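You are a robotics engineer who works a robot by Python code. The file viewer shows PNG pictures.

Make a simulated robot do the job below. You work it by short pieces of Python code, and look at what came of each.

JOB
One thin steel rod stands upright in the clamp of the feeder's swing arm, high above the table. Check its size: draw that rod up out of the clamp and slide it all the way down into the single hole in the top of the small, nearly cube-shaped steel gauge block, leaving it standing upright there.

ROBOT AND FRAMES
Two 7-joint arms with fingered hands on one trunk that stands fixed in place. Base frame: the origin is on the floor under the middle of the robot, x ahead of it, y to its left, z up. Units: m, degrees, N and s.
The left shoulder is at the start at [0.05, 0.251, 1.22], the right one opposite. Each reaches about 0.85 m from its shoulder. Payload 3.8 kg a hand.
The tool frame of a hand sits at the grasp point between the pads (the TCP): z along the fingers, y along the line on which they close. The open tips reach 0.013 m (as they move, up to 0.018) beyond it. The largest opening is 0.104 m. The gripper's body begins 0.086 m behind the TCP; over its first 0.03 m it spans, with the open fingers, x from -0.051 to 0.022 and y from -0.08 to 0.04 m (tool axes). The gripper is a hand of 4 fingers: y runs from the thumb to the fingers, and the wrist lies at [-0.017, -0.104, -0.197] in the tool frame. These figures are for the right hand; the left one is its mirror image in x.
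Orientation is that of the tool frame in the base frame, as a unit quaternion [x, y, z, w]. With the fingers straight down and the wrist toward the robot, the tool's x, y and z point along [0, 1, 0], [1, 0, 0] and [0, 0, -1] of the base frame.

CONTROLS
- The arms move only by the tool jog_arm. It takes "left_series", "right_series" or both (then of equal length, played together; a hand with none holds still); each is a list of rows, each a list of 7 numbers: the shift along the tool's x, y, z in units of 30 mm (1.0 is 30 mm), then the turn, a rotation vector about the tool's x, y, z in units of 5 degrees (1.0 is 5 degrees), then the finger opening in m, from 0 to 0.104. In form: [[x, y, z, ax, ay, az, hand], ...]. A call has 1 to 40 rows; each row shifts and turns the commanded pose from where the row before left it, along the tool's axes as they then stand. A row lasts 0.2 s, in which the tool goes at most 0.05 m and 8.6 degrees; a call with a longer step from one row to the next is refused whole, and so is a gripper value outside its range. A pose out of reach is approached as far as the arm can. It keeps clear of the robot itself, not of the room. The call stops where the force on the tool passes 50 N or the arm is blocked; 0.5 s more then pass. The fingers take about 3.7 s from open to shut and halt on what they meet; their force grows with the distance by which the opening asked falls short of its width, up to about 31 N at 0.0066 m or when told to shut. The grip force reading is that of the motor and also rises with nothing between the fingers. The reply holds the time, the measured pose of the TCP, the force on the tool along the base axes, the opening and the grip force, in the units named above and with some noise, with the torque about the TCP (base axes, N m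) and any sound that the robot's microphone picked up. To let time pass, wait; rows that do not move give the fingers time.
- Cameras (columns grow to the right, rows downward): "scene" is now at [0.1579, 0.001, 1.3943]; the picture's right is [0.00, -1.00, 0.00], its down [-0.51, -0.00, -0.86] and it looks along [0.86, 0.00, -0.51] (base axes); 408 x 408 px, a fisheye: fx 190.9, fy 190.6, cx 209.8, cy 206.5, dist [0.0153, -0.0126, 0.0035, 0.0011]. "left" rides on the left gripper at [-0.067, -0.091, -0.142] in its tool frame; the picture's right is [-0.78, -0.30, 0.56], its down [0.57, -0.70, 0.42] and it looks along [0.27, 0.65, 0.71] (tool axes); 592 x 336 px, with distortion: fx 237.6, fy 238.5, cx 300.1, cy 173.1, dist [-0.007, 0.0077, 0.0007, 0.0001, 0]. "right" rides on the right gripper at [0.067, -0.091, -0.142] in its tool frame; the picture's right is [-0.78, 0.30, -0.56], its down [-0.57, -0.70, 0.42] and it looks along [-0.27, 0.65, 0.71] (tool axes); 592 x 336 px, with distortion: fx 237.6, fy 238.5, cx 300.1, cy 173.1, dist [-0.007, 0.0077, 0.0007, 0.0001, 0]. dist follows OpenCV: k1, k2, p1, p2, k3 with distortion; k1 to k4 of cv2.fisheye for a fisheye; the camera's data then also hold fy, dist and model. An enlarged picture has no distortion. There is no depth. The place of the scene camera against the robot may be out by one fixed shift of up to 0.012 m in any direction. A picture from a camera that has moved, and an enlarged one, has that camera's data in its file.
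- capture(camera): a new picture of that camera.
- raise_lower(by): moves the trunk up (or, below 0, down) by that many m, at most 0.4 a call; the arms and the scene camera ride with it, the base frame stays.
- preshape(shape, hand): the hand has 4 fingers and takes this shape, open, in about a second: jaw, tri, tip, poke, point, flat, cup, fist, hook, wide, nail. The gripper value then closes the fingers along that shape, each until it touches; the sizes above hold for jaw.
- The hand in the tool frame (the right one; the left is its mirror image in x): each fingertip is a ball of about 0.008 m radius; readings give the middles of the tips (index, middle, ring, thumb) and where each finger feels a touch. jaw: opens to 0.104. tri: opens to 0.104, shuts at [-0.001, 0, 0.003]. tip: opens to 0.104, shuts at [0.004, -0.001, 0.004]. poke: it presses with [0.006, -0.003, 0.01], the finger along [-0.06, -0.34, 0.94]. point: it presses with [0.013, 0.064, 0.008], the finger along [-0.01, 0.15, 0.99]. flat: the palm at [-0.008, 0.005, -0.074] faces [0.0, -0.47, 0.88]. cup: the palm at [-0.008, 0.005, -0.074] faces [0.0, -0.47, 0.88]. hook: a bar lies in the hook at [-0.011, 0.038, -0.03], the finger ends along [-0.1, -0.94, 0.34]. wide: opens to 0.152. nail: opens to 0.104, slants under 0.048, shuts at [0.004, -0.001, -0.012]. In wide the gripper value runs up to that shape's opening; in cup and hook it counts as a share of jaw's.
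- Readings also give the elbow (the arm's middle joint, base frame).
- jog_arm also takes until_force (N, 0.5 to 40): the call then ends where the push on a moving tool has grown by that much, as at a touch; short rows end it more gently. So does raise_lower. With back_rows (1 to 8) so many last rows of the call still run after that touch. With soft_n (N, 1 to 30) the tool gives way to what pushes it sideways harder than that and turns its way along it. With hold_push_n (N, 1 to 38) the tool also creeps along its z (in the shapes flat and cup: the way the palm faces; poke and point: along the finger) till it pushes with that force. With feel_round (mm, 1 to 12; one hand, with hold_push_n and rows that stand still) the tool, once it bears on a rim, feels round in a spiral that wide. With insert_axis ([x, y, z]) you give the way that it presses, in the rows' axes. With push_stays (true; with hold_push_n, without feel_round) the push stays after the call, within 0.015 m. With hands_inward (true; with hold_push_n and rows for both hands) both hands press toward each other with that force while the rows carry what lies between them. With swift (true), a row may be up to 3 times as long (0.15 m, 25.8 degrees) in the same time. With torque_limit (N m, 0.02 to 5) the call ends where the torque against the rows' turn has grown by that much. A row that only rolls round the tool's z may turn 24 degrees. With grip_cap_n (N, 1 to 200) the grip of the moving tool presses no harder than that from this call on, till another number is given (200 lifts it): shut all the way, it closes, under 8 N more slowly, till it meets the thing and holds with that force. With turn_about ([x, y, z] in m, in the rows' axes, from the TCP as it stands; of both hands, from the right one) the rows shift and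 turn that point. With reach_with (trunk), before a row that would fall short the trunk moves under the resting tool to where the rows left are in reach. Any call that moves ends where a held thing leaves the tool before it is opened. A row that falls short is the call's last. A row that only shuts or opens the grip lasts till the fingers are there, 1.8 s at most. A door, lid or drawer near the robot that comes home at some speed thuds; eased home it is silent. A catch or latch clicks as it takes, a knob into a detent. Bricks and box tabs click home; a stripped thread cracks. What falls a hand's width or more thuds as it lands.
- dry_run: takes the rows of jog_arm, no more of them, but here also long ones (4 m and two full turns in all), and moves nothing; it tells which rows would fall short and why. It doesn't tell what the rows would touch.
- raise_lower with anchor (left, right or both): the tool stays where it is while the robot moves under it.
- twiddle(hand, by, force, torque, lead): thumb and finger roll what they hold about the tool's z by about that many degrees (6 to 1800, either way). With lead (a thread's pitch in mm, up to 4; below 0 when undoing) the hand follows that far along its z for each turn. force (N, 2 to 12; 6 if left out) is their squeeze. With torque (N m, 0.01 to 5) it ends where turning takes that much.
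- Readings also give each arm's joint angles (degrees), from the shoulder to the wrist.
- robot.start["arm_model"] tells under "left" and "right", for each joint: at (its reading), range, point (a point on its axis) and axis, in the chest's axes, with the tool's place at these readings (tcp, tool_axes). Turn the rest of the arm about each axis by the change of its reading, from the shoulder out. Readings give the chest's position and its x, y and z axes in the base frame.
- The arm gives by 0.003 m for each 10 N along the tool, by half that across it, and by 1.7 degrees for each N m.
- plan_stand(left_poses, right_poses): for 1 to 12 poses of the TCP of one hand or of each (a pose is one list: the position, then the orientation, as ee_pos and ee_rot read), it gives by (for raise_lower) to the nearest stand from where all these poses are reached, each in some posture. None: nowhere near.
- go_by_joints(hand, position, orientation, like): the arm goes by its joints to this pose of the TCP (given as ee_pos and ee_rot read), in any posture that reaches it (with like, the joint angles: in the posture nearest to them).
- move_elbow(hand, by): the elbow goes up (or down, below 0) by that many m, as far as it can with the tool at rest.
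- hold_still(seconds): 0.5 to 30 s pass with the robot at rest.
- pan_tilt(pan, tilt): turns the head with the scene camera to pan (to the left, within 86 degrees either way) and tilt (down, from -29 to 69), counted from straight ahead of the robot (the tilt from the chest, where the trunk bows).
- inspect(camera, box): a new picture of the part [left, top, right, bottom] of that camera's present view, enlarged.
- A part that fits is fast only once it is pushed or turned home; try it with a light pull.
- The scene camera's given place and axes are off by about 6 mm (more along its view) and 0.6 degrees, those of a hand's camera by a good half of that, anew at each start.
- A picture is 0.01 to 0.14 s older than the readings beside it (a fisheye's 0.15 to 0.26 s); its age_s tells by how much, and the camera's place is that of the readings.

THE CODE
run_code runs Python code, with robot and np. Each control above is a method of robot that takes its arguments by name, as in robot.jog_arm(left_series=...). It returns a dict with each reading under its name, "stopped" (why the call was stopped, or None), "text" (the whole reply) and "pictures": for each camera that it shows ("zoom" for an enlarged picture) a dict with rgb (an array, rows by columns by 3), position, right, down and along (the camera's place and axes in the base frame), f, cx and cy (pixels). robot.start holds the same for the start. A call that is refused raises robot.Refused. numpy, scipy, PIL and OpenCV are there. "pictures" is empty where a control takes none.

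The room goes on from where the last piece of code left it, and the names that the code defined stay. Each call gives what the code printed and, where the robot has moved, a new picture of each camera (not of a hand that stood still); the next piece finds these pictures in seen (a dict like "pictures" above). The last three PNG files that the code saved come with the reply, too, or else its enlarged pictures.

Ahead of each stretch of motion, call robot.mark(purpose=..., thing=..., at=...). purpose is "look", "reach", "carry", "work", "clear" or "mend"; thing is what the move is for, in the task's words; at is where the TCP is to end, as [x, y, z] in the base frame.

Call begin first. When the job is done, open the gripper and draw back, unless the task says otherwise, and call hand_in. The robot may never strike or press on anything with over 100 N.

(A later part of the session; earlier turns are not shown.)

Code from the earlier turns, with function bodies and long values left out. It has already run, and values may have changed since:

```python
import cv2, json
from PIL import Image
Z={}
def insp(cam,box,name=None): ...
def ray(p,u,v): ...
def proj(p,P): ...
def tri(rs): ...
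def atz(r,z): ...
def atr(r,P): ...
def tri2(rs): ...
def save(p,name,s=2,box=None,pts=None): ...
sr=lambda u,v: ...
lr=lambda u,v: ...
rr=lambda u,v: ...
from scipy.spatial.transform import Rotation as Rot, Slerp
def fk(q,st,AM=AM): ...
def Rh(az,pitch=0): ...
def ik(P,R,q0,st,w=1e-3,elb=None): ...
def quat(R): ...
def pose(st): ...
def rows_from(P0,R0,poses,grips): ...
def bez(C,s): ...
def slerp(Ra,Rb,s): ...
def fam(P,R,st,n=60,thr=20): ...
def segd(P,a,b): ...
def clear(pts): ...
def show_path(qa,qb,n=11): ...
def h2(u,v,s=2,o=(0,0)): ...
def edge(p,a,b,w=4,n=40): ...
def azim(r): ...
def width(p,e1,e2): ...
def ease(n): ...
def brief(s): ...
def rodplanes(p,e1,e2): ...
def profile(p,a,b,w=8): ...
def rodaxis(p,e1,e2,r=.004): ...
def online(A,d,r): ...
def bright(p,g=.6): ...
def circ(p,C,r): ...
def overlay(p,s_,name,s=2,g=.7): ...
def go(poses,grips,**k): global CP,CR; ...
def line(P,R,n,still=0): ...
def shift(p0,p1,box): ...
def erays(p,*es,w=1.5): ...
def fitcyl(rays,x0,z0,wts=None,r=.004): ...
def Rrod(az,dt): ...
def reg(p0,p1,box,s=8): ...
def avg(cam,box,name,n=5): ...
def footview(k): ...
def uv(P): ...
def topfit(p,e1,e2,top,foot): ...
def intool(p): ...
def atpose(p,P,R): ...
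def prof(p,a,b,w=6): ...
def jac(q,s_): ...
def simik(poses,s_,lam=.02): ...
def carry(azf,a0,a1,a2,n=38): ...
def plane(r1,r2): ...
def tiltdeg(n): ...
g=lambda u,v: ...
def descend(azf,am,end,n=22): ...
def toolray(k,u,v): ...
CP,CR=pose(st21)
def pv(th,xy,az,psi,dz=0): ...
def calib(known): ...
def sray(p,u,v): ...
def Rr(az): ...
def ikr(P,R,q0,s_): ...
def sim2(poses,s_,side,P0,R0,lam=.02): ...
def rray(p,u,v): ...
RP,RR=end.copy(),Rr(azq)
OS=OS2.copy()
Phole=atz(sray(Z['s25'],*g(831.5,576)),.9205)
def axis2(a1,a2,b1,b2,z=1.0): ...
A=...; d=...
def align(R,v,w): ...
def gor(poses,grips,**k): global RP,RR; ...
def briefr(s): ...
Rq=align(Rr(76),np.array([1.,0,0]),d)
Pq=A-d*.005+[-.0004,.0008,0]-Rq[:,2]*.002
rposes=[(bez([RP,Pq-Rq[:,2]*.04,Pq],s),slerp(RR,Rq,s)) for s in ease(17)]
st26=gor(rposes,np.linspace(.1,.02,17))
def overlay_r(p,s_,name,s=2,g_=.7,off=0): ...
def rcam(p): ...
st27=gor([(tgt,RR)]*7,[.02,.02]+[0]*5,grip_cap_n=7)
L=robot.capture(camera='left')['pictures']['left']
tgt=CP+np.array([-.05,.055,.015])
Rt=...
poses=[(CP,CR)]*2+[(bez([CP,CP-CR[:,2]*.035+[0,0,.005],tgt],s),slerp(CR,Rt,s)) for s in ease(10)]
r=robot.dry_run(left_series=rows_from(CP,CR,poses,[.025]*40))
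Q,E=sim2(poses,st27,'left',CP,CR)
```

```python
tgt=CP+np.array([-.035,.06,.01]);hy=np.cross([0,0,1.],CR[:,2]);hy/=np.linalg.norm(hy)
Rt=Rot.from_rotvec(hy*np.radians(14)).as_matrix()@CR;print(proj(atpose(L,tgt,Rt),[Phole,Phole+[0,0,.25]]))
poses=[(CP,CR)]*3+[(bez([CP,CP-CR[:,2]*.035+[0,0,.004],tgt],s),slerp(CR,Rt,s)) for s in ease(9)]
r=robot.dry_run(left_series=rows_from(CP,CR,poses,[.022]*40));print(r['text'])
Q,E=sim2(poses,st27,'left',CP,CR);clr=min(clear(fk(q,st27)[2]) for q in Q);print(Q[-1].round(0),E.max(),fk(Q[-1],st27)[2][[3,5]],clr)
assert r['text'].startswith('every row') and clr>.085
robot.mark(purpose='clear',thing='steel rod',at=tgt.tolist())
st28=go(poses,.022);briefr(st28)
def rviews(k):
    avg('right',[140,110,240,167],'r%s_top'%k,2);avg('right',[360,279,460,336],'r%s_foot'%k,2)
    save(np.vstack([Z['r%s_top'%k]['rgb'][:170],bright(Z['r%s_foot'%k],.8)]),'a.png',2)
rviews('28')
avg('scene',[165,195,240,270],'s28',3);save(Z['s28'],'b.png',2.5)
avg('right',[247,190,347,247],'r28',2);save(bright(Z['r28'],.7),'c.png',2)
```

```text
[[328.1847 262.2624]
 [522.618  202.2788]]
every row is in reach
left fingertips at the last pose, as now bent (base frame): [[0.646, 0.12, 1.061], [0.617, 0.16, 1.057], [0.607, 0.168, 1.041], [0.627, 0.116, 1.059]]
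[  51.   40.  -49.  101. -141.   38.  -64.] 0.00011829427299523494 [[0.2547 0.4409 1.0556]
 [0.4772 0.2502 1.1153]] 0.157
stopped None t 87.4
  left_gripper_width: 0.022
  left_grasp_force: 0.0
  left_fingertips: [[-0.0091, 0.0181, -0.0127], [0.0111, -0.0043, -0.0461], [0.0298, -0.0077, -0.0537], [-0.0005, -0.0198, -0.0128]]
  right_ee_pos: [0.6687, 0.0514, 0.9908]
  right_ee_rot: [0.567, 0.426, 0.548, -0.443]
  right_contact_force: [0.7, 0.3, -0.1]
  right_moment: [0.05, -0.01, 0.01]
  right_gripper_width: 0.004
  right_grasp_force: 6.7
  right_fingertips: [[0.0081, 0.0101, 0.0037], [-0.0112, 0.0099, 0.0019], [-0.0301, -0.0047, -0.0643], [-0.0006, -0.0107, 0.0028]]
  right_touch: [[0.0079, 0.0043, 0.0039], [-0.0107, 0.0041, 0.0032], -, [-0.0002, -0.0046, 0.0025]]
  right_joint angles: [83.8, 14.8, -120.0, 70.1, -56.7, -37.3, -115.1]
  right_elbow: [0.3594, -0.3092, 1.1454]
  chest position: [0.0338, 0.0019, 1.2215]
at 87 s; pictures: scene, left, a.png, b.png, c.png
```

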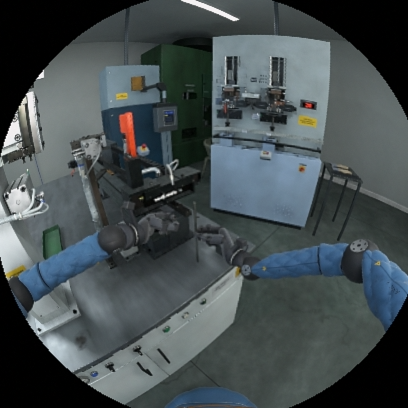

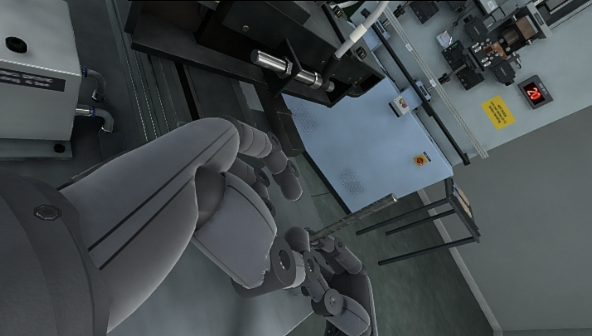

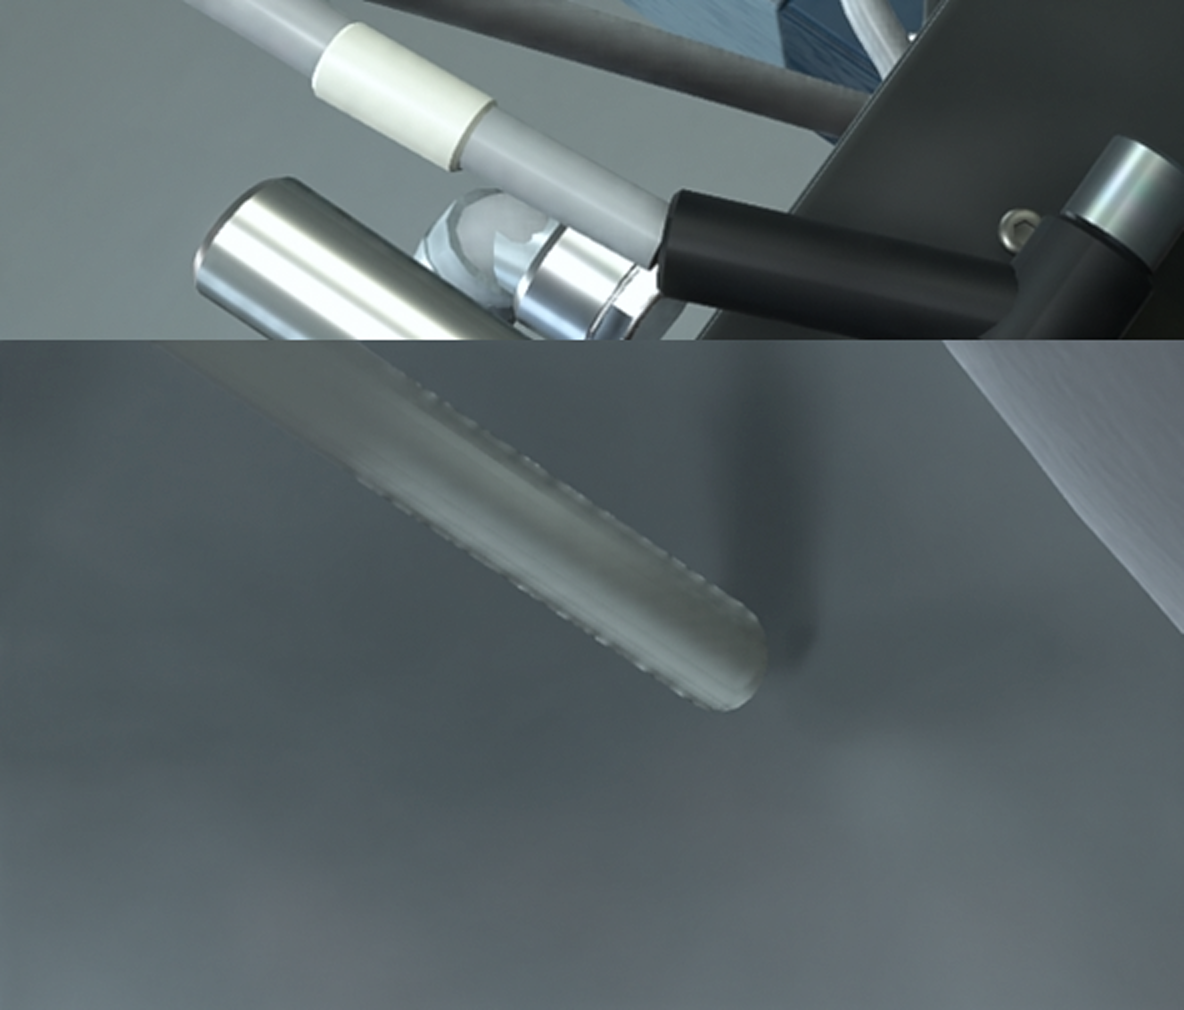

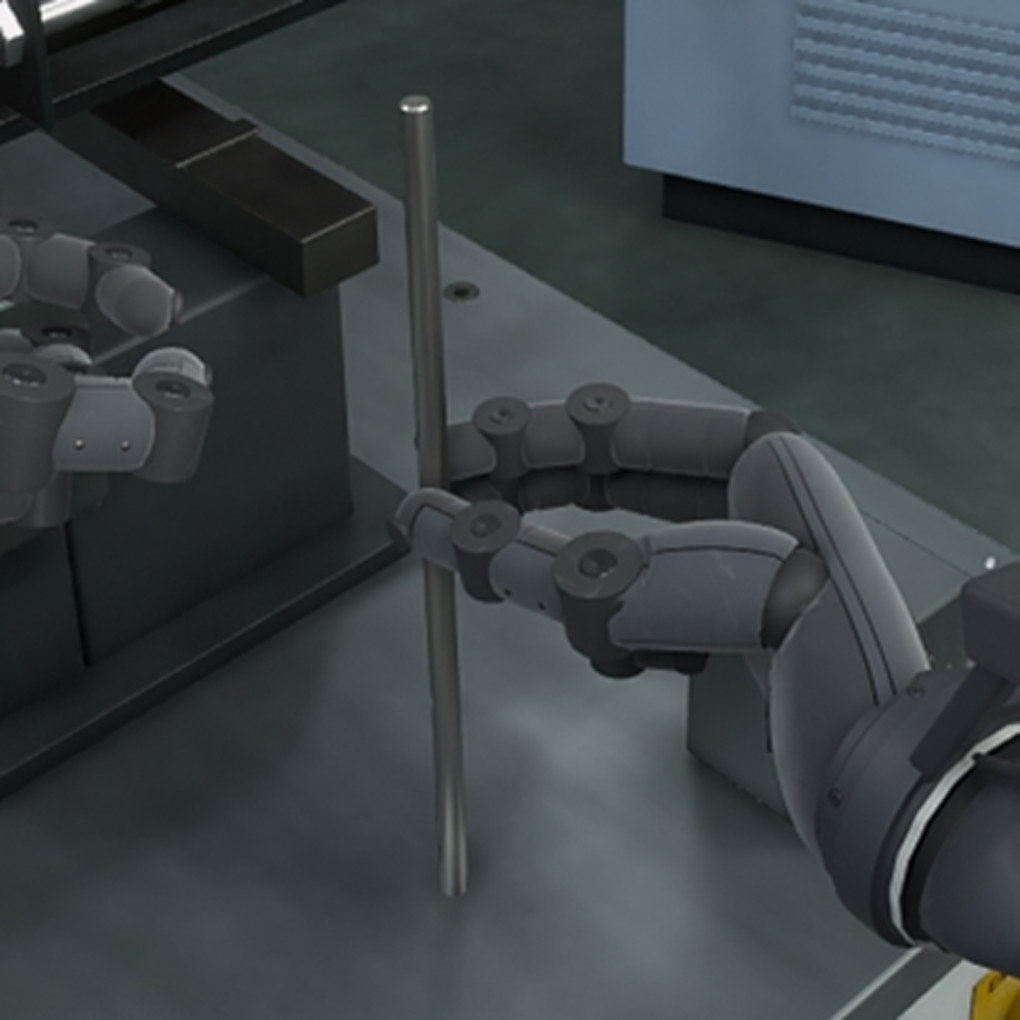

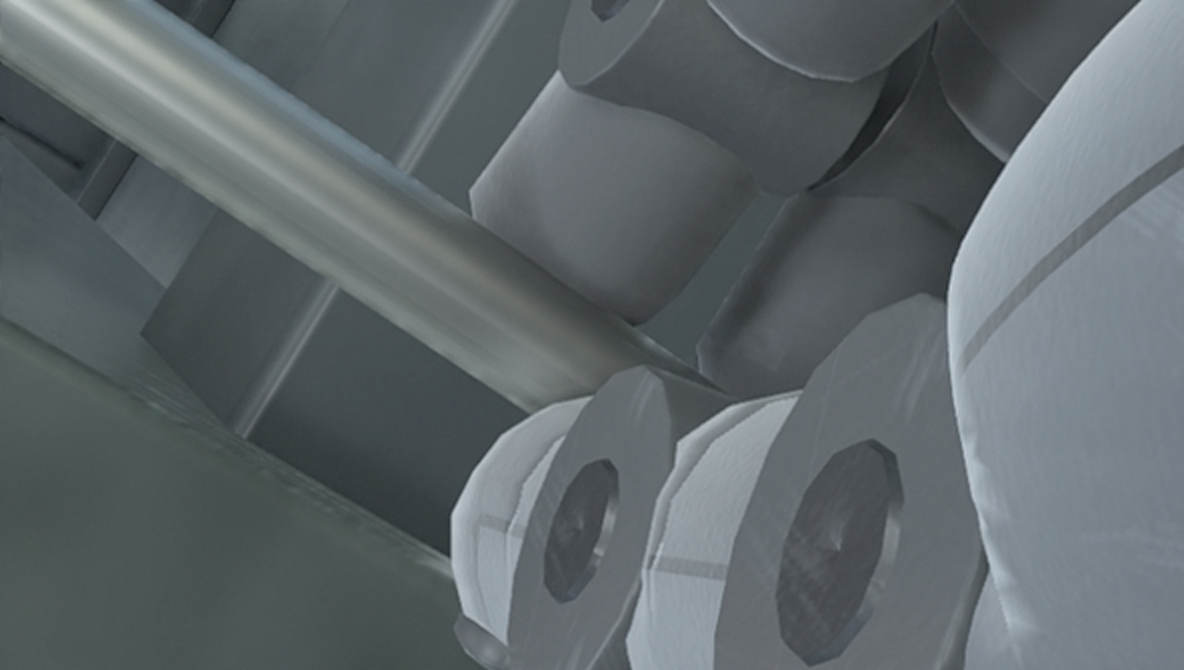

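```python
s1,s2=sray(Z['s28'],*g(415,103)),sray(Z['s28'],*g(454.5,887))
q1,q2=ray(rcam(Z['r28_top']),*h2(238,230)),ray(rcam(Z['r28_foot']),*h2(722,655-340))
A,d=axis2(s1,s2,q1,q2,RP[2]);print(A,d,'ends',online(A,d,s1),online(A,d,q1),online(A,d,s2),online(A,d,q2))
dq=RR.T@d;Gq=np.array([0,0,.0033]);ends=(online(A,d,s2)[2]+online(A,d,s1)[2]-.25)/2;print('foot z',ends,'tool dir',dq)
Lq=RP[2]-.851;Fq=Gq-dq*Lq;print(Fq)
Rins=align(Rr(72),dq,np.array([0,0,1.]));Pins=Phole+[0,0,.008]-Rins@Fq;F0=RP+RR@Fq;F1=Phole+[0,0,.008]
rposes=[]
for s in ease(18):
    R=slerp(RR,Rins,s);rposes.append((bez([F0,F0+[0,0,.085],F0*.4+F1*.6+[0,0,.04],F1+[0,0,.012],F1],s)-R@Fq,R))
for P,R in rposes[5:]:
    F=P+R@Fq;print(F.round(3),round(abs(F[0]-Phole[0])+abs(F[1]-Phole[1])-.043,3))
Q,E=sim2(rposes+[(Pins-[0,0,z],Rins) for z in (.03,.078)],st28,'right',RP,RR);print(Q[-3].round(0),Q[-1].round(0),E.max())
r=robot.dry_run(right_series=rows_from(RP,RR,rposes+[(Pins-[0,0,.078],Rins)],[0]*40));print(r['text'])
ok=all((P+R@Fq)[2]>.926 or abs((P+R@Fq)[0]-Phole[0])+abs((P+R@Fq)[1]-Phole[1])>.07 for P,R in rposes)
assert r['text'].startswith('every row') and ok
robot.mark(purpose='carry',thing='steel rod',at=Pins.tolist())
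st29=gor(rposes+[rposes[-1]]*2,0.0);briefr(st29)
rviews('29')
avg('scene',[195,178,265,248],'s29',3);save(Z['s29'],'b.png',2.5)
avg('scene',[210,220,244,254],'s29h',3);save(Z['s29h'],'c.png',2.5)
```

```text
[0.6707 0.0549 0.99  ] [0.0533 0.0084 0.9985] ends [0.6769 0.0559 1.1062] [0.6766 0.0559 1.1019] [0.6633 0.0538 0.8521] [0.6629 0.0537 0.8438]
foot z 0.8541296951170577 tool dir [0.9997 0.0191 0.0169]
[-0.139  -0.0027  0.001 ]
[0.674 0.032 0.911] 0.093
[0.68 0.02 0.92] 0.075
[0.686 0.007 0.927] 0.055
[ 0.694 -0.007  0.932] 0.034
[ 0.701 -0.02   0.935] 0.014
[ 0.707 -0.032  0.936] -0.004
[ 0.712 -0.041  0.936] -0.019
[ 0.716 -0.048  0.935] -0.03
[ 0.718 -0.053  0.933] -0.037
[ 0.72  -0.056  0.932] -0.041
[ 0.72  -0.057  0.93 ] -0.043
[ 0.72  -0.057  0.929] -0.043
[ 0.72  -0.057  0.929] -0.043
[  91.   27. -118.   72.  -66.  -31. -106.] [  82.   22. -119.   60.  -76.  -37.  -96.] 4.998180816437886e-09
every row is in reach
right fingertips at the last pose, as now bent (base frame): [[0.73, -0.06, 0.998], [0.73, -0.061, 0.979], [0.695, -0.12, 0.959], [0.711, -0.055, 0.99]]
stopped None t 91.5
  left_mean force: [-0.24, 0.19, 0.25]
  left_gripper_width: 0.022
  left_grasp_force: 0.1
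  left_fingertips: [[-0.0091, 0.0181, -0.0127], [0.0111, -0.0043, -0.0461], [0.0298, -0.0077, -0.0537], [-0.0005, -0.0198, -0.0128]]
  right_ee_pos: [0.7187, -0.0598, 1.0676]
  right_ee_rot: [0.563, 0.42, 0.579, -0.414]
  right_contact_force: [0.6, -0.5, -1.6]
  right_mean force: [-0.23, 0.03, -1.2]
  right_moment: [-0.01, 0.01, 0.01]
  right_gripper_width: 0.0041
  right_grasp_force: 6.9
  right_fingertips: [[0.0081, 0.0101, 0.0037], [-0.0109, 0.0104, 0.0043], [-0.0293, -0.004, -0.0635], [-0.0006, -0.0107, 0.0028]]
  right_touch: [[0.0081, 0.0041, 0.0038], [-0.0111, 0.0037, 0.0047], -, [0.0003, -0.0045, 0.0026]]
  right_joint angles: [91.0, 27.6, -117.5, 72.3, -66.8, -31.3, -105.3]
  right_elbow: [0.3434, -0.3769, 1.1909]
  chest position: [0.0337, 0.0008, 1.2219]
at 92 s; pictures: scene, right, a.png, b.png, c.png
```

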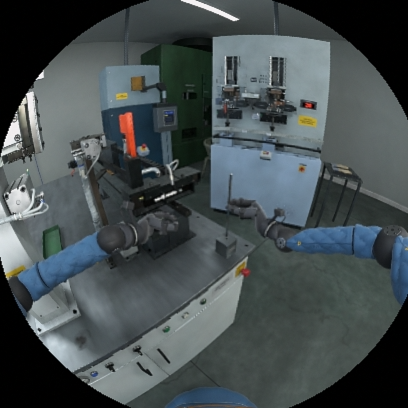

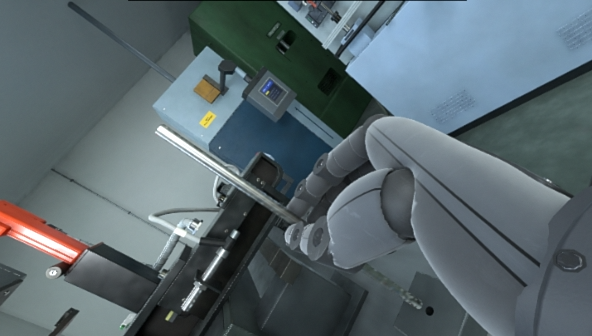

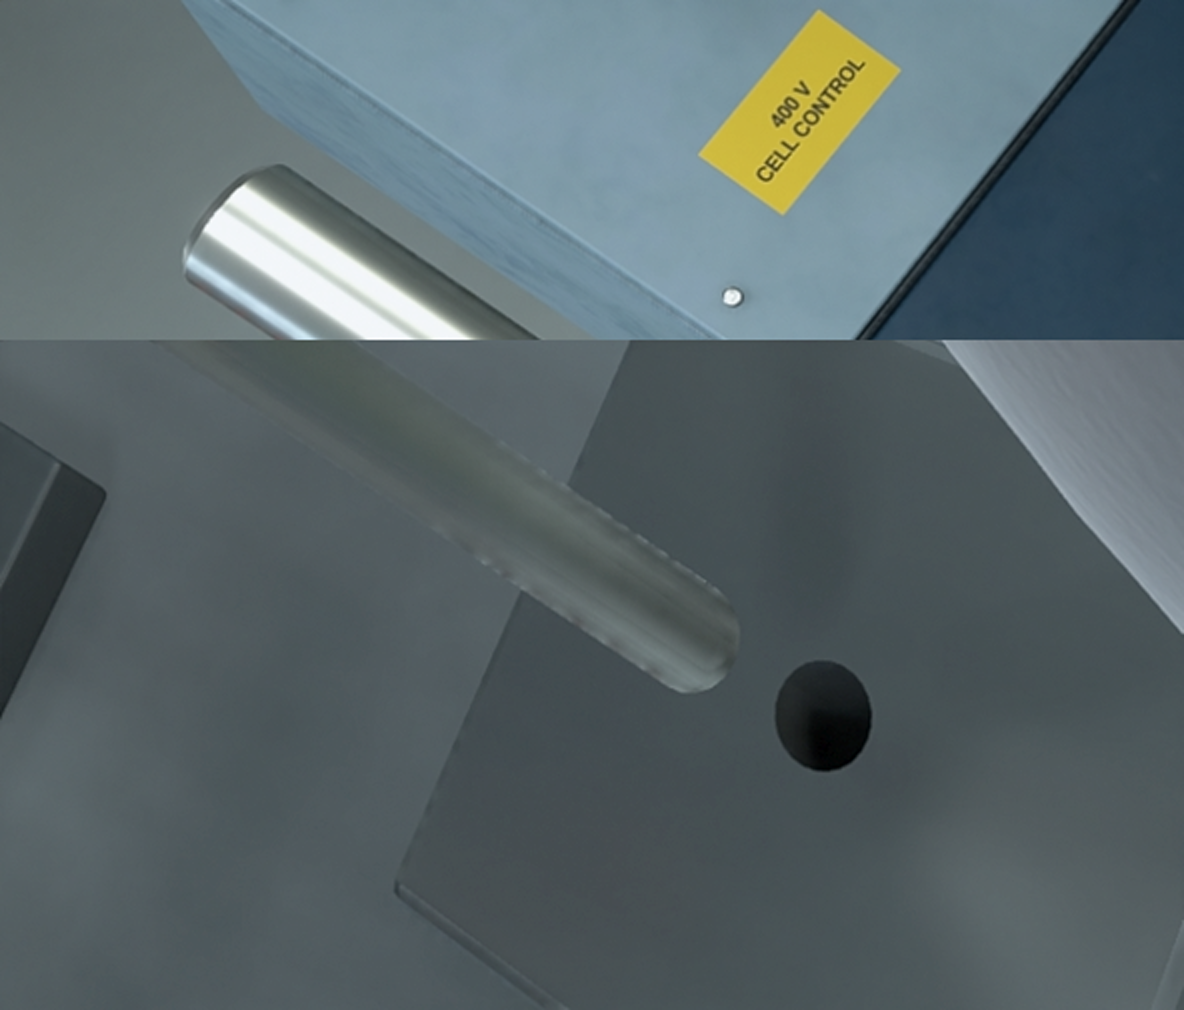

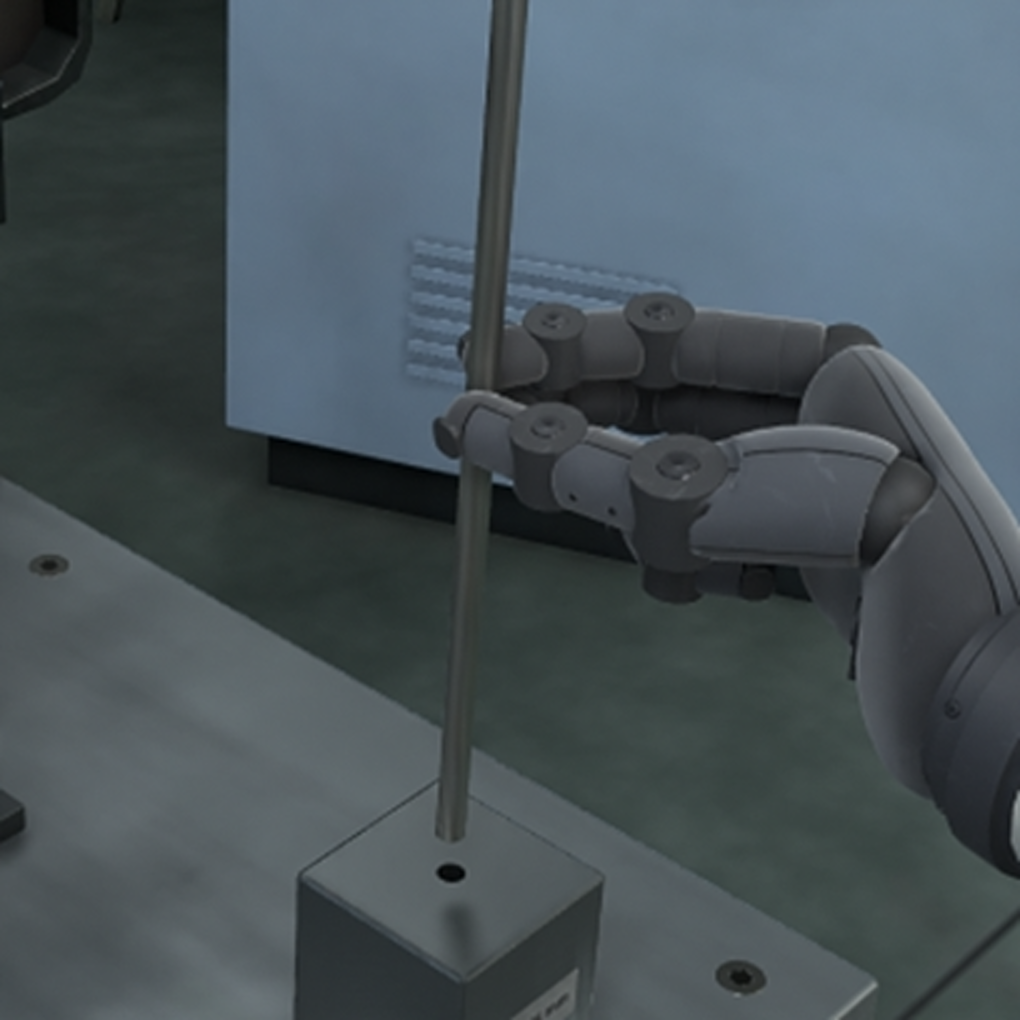

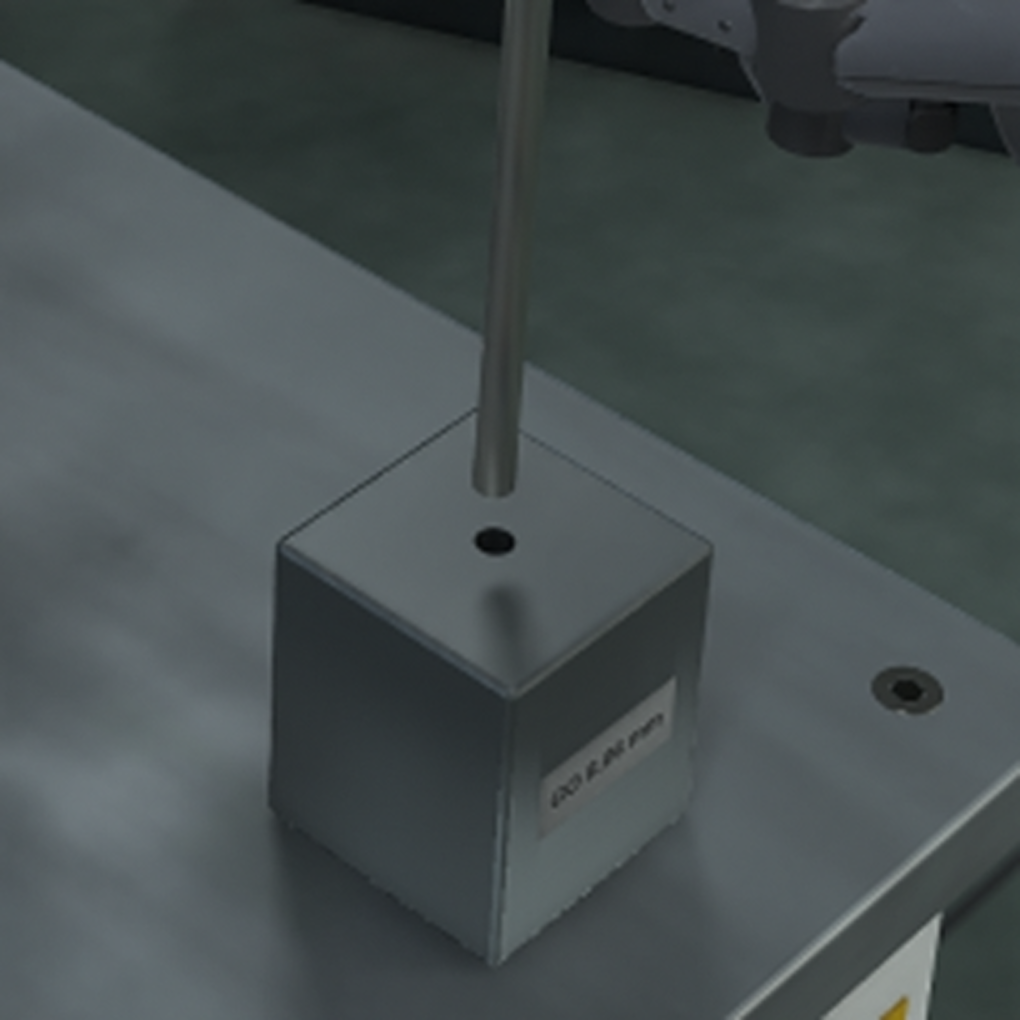

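```python
def holec(p,uv,r):
    im=p['rgb'].astype(float).mean(2);u,v=int(uv[0]),int(uv[1]);w=im[v-r:v+r+1,u-r:u+r+1]
    up=cv2.resize(w,None,fx=8,fy=8,interpolation=cv2.INTER_CUBIC);bg=np.median(np.r_[w[0],w[-1],w[:,0],w[:,-1]]);dk=np.percentile(w,12)
    cs,_=cv2.findContours((up<(bg+dk)/2).astype(np.uint8),cv2.RETR_EXTERNAL,cv2.CHAIN_APPROX_NONE);e=cv2.fitEllipse(max(cs,key=cv2.contourArea))
    return h2(*e[0],8,(u-r,v-r)),np.array(e[1])/8
def mid(r1,r2): d=r1[1]+r2[1];return r1[0],d/np.linalg.norm(d)
def cplane(top,bot):
    n1,n2=plane(top[0],bot[1]),plane(top[2],bot[3]);n=n1+n2;return n/np.linalg.norm(n)
avg('right',[360,279,460,336],'r29_foot',5);avg('scene',[210,220,244,254],'s29h',5);avg('scene',[200,165,240,205],'s29t',3)
hs,sz=holec(Z['s29h'],g(495,541),13);hr,sz2=holec(Z['r29_foot'],h2(823,715-340),34);print(hs,sz,hr,sz2)
sb=erays(Z['s29h'],(g(500,40),g(473,460)),(g(550,40),g(518,460)))
stp=erays(Z['s29'],(g(491,10),g(473,290)),(g(528,10),g(507,290)))
rb_=erays(Z['r29_foot'],(h2(580,153),h2(705,242)),(h2(530,258),h2(665,344)))
rt=erays(Z['r29_top'],(h2(300,176),h2(530,335)),(h2(200,288),h2(430,440)))
ns=cplane(stp,sb);nr=cplane(rt,rb_)
vs=plane(*erays(Z['s29'],(g(229,10),g(226,415))));vr=plane(*erays(Z['r29_top'],(h2(285,124),h2(580,331))))
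print('tilts',tiltdeg(ns),tiltdeg(vs),ns,vs,'|',tiltdeg(nr),tiltdeg(vr),nr,vr)
R29=robot.capture(camera='right')['pictures']['right']
avg('right',[200,40,440,175],'r29v',2);save(Z['r29v'],'b.png',2)
def draw(p,rays,pts,s,box=None,g_=.7):
    im=cv2.resize(bright(p,g_),None,fx=s,fy=s,interpolation=cv2.INTER_CUBIC)
    for a,b in zip(rays[::2],rays[1::2]):
        ua,ub=proj(p,[p['position']+a[1],p['position']+b[1]])
        for t in np.linspace(0,2.2 if s<5 else 1.25,40):
            q=(ua+(ub-ua)*t+.5)*s-.5;cv2.circle(im,(int(round(q[0])),int(round(q[1]))),1,(255,0,0),-1)
    for q in pts: cv2.drawMarker(im,tuple(int(round((c+.5)*s-.5)) for c in q),(0,255,0),cv2.MARKER_CROSS,9,1)
    return im if box is None else im[box[1]*s:box[3]*s,box[0]*s:box[2]*s]
Image.fromarray(np.hstack([draw(Z['r29_foot'],rb_,[hr],4,[250,60,450,240]),draw(Z['s29h'],sb,[hs],8,[175,140,225,230])])).save('a.png')
Image.fromarray(draw(Z['r29_top'],rt,[],2)).save('c.png')
```

```text
(197.48728561401367, 216.1886215209961) [10.7521 16.187 ] (411.3409004211426, 187.83460998535156) [47.661  54.8631]
tilts 0.5825925765916132 0.08193644135308037 [0.1207 0.9926 0.0102] [0.0053 1.     0.0014] | -0.21192339918909028 -0.32395642745419057 [-0.6466  0.7628 -0.0037] [-0.62    0.7845 -0.0057]
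at 92 s; pictures: b.png, a.png, c.png
```

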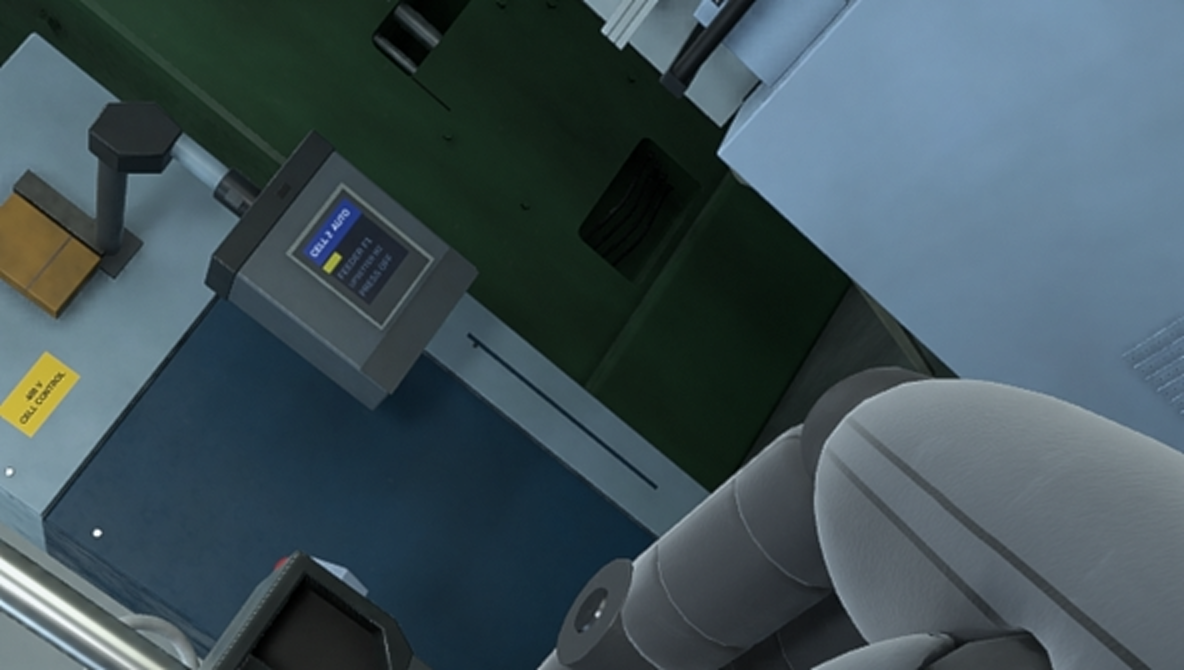

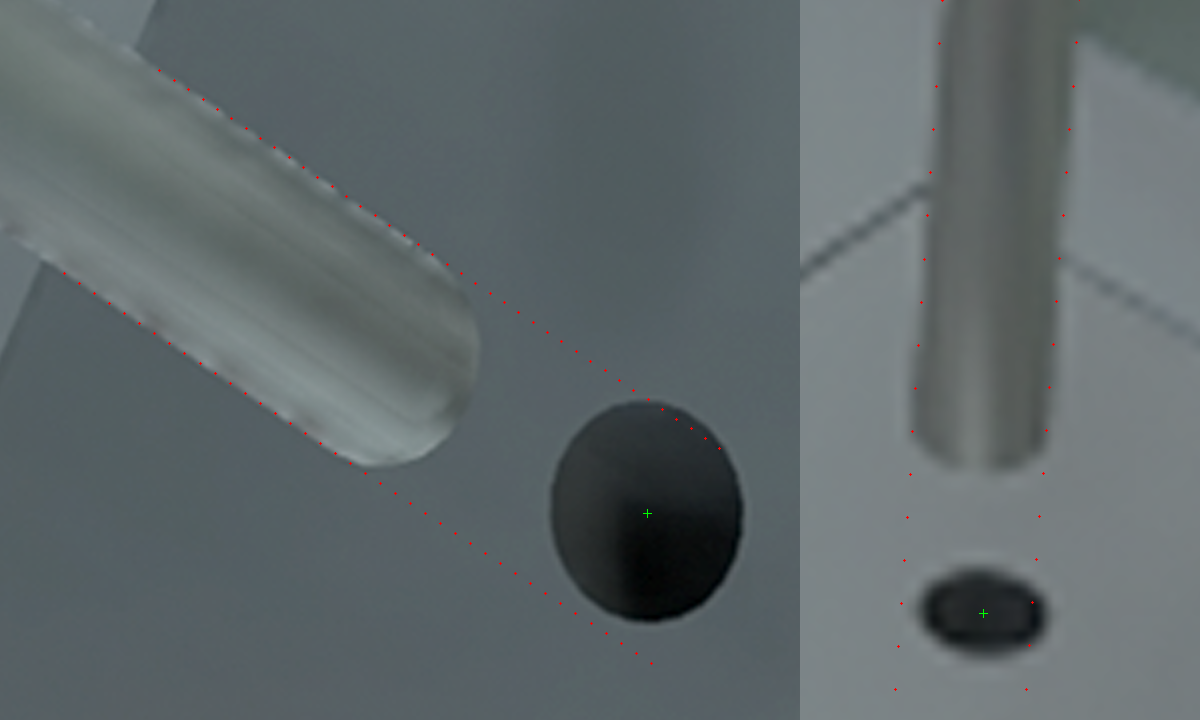

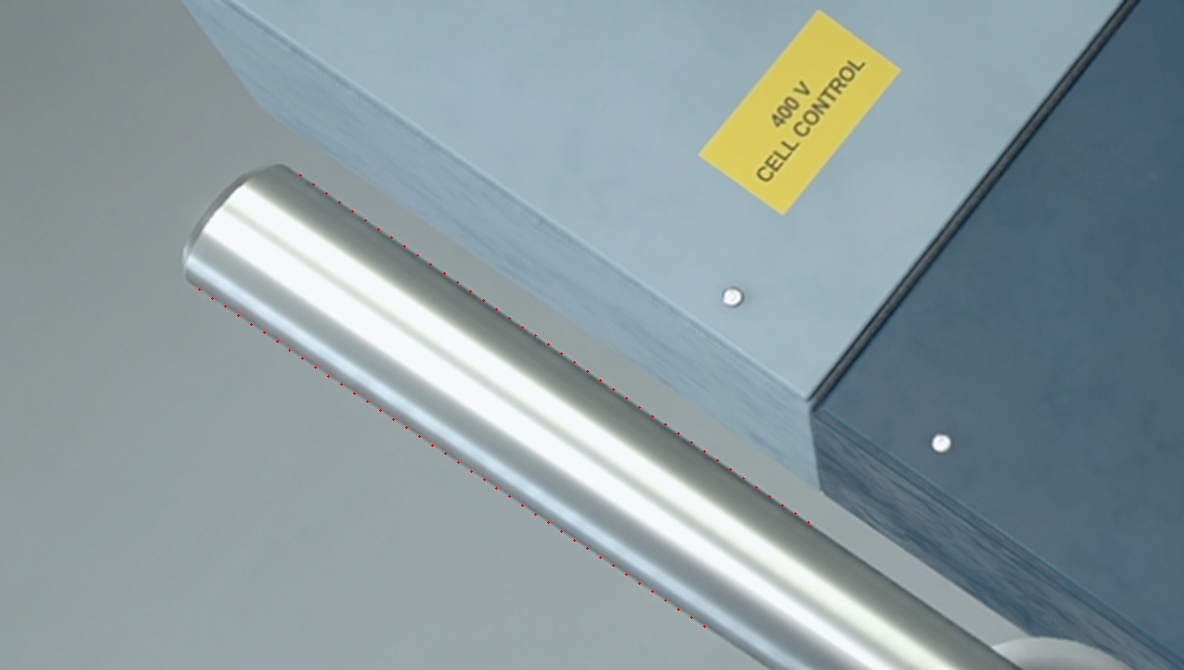

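```python
e1=erays(Z['r29_top'],(h2(285,124),h2(580,331)),(h2(835,500),h2(1020,629)));vr=plane(e1[0],e1[3]);print(tiltdeg(vr))
e2=erays(Z['r29v'],(h2(755,192),h2(950,372)),(h2(475,297),h2(700,488)));print([(plane(*q),tiltdeg(plane(*q))) for q in (e2[:2],e2[2:])])
def solve(ns,nr,ps,hs,pr,hr):
    d=np.cross(ns-[0,0,.0018],nr-[0,0,vr[2]]);d/=np.linalg.norm(d);d*=np.sign(d[2])
    Hs=atz(sray(ps,*hs),Phole[2]);Hr=atz(ray(pr,*hr),Phole[2]-.004)
    m=np.linalg.solve(np.array([ns[:2],nr[:2]]),[ns@(Hs-ps['position']-OS),nr@(Hr-pr['position'])])
    print('dir',d,'tilt',np.degrees(np.arccos(d[2])).round(2),'hole minus axis (mm)',m*1000);return d,np.r_[m,0]
d,m=solve(ns,nr,Z['s29h'],hs,Z['r29_foot'],hr)
X=Phole-m
Hs=atz(sray(Z['s29h'],*hs),Phole[2]);Hr=atz(ray(Z['r29_foot'],*hr),Phole[2]-.004)
h_s=online(Hs-m,d,sray(Z['s29h'],*h2(979-800,429,8,(175,140))))[2]-Hs[2];h_r=online(Hr-m,d,ray(Z['r29_foot'],*h2(385,357,4,(250,60))))[2]-Hr[2];print('height',h_s,h_r)
hgt=(h_s+h_r)/2;assert .009<hgt<.018 and np.linalg.norm(m)<.003
Rn=align(np.eye(3),d,np.array([0,0,1.]));P2_=X+Rn@(RP-X)+m-[0,0,hgt-.003];R2_=Rn@RR
rposes=[(RP+(P2_-RP)*s,slerp(RR,R2_,s)) for s in ease(6)]
robot.mark(purpose='carry',thing='steel rod',at=P2_.tolist())
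st30=gor(rposes+[rposes[-1]],0.0);briefr(st30)
avg('right',[360,279,460,336],'r30_foot',5);avg('right',[140,110,240,167],'r30_top',2);avg('scene',[210,220,244,254],'s30h',5);avg('scene',[195,178,265,248],'s30',3)
Image.fromarray(np.hstack([draw(Z['r30_foot'],[],[],4,[250,60,450,240]),draw(Z['s30h'],[],[],8,[175,140,225,230])])).save('a.png')
save(Z['r30_top'],'b.png',2);save(np.hstack([Z['s30']['rgb'][:,140:260],Z['s30h']['rgb'][:,140:260]]),'c.png',2.5)
```

```text
-0.30750137716574305
[(array([-0.0911,  0.9958, -0.0099]), np.float64(-0.5649284466252724)), (array([-0.2899,  0.957 , -0.0079]), np.float64(-0.4503804592936632))]
dir [-0.0064 -0.0076  1.    ] tilt 0.57 hole minus axis (mm) [-0.362  -1.0213]
height 0.01395157491465393 0.013782034170872315
stopped None t 93.0
  left_gripper_width: 0.022
  left_grasp_force: 0.1
  left_fingertips: [[-0.0091, 0.0181, -0.0127], [0.0111, -0.0043, -0.0461], [0.0298, -0.0077, -0.0537], [-0.0005, -0.0198, -0.0128]]
  right_ee_pos: [0.7201, -0.0597, 1.056]
  right_ee_rot: [0.569, 0.42, 0.574, -0.414]
  right_contact_force: [-1.1, -0.6, -0.1]
  right_moment: [-0.02, 0.01, -0.04]
  right_gripper_width: 0.0036
  right_grasp_force: 7.2
  right_fingertips: [[0.0081, 0.0101, 0.0037], [-0.0111, 0.0103, 0.0031], [-0.0293, -0.004, -0.0635], [-0.0006, -0.0107, 0.0028]]
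  right_touch: [[0.0083, 0.003, 0.0038], [-0.0113, 0.0031, 0.0033], -, [0.0006, -0.004, 0.0031]]
  right_joint angles: [90.0, 26.9, -117.6, 70.7, -68.1, -31.0, -104.1]
  right_elbow: [0.3478, -0.3712, 1.1857]
  chest position: [0.0337, 0.0008, 1.2219]
at 93 s; pictures: scene, right, a.png, b.png, c.png
```

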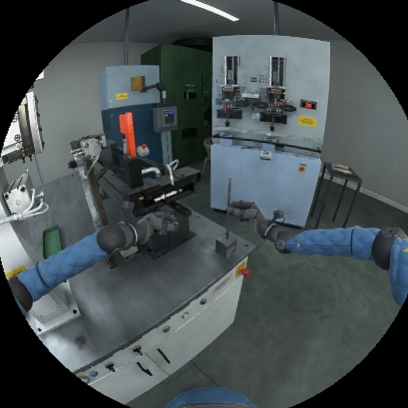

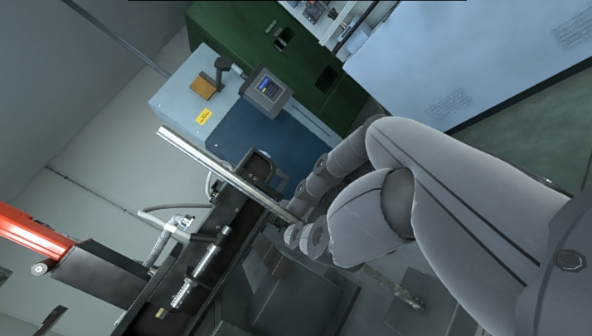

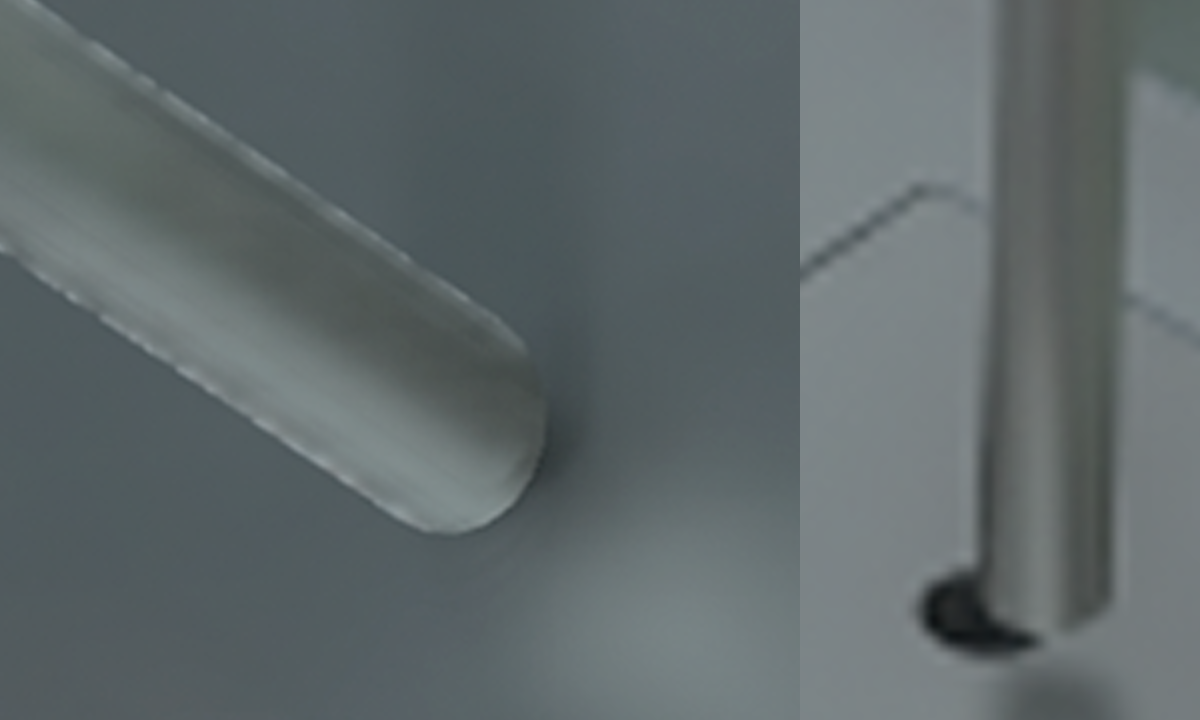

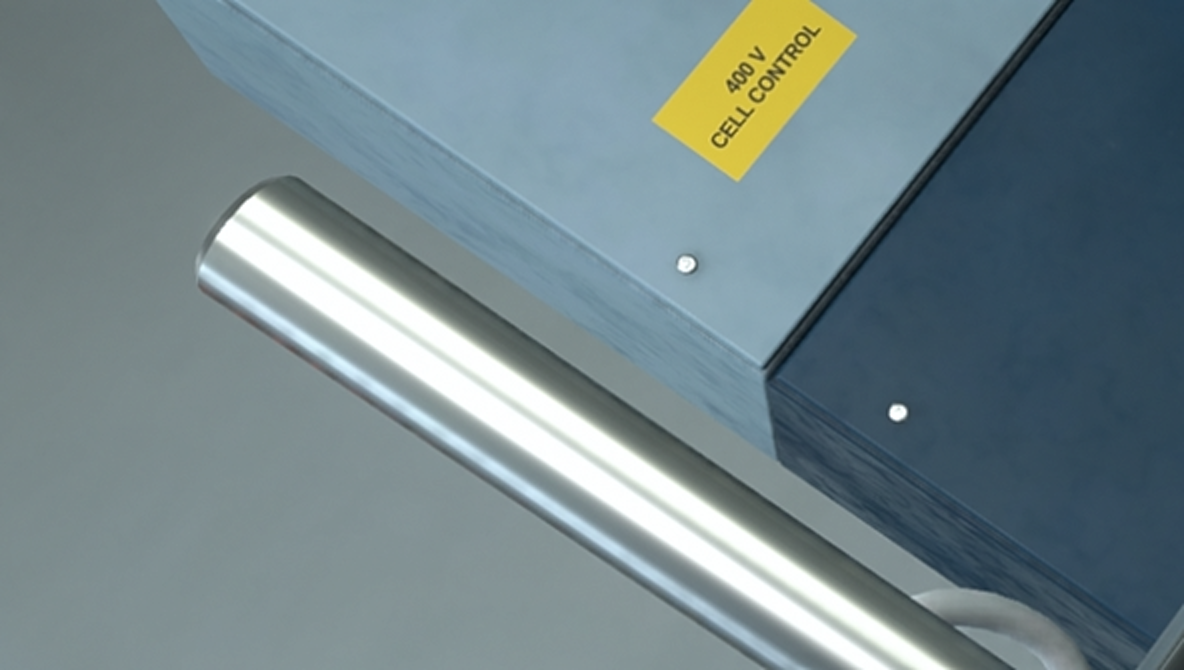

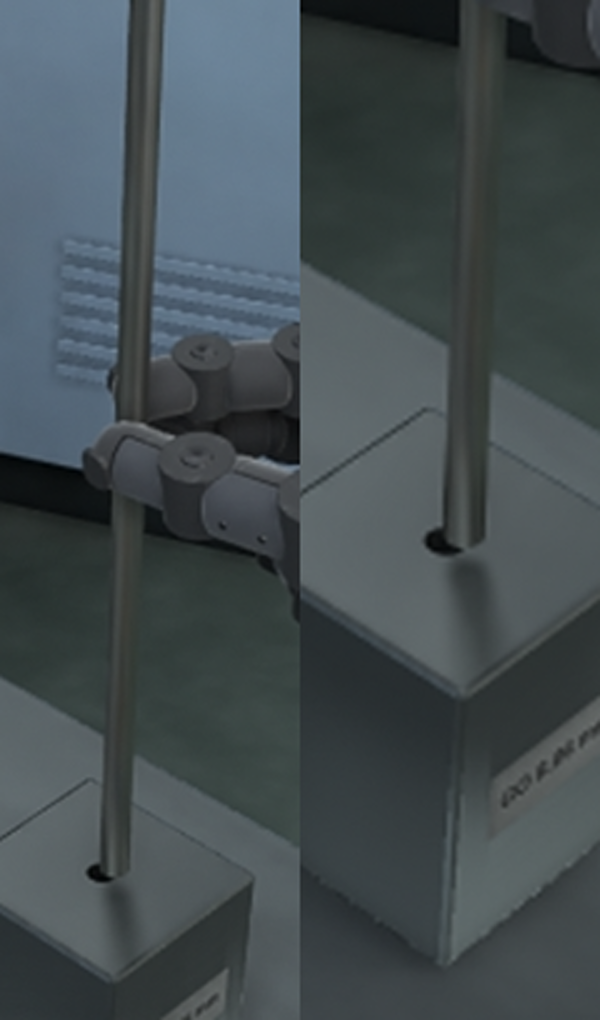

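```python
ims=[]
for i in range(5):
    s=robot.hold_still(seconds=.5)
    print(s['time_s'],s['right_gripper_width'],s['right_grasp_force'],s['right_fingertips'][:2],s['right_fingertips'][3],s.get('right_touch'))
    p=insp('right',[360,279,460,336]);q=insp('scene',[210,220,244,254])
    ims.append(np.vstack([cv2.resize(bright(p,.7)[100:240,300:440],(240,240)),cv2.resize(bright(q,.7)[180:240,170:230],(240,240),interpolation=cv2.INTER_CUBIC)]))
Image.fromarray(np.hstack(ims)).save('a.png')
```

```text
93.5 0.0036 6.6 [[0.0081, 0.0101, 0.0037], [-0.0111, 0.0103, 0.0031]] [-0.0006, -0.0107, 0.0028] [[0.008, 0.0044, 0.0043], [-0.011, 0.0032, 0.002], None, [0.0001, -0.0034, 0.0024]]
94.0 0.0036 7.1 [[0.0081, 0.0101, 0.0037], [-0.0111, 0.0103, 0.0031]] [-0.0006, -0.0107, 0.0028] [[0.0076, 0.0041, 0.0041], [-0.0113, 0.0029, 0.0028], None, [0.0005, -0.004, 0.003]]
94.5 0.0036 7.0 [[0.0081, 0.0101, 0.0037], [-0.0111, 0.0103, 0.0031]] [-0.0006, -0.0107, 0.0028] [[0.0073, 0.0043, 0.0044], [-0.0116, 0.003, 0.0029], None, [0.0003, -0.0042, 0.0029]]
95.0 0.0036 7.1 [[0.0081, 0.0101, 0.0037], [-0.0111, 0.0103, 0.0031]] [-0.0006, -0.0107, 0.0028] [[0.0077, 0.0039, 0.0041], [-0.0106, 0.0026, 0.0026], None, [0.0006, -0.004, 0.0033]]
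95.6 0.0036 6.8 [[0.0081, 0.0101, 0.0037], [-0.0111, 0.0103, 0.0031]] [-0.0006, -0.0107, 0.0028] [[0.0083, 0.0045, 0.0041], [-0.0107, 0.0032, 0.0028], None, [-0.0005, -0.0036, 0.0029]]
at 96 s; pictures: scene, a.png
```

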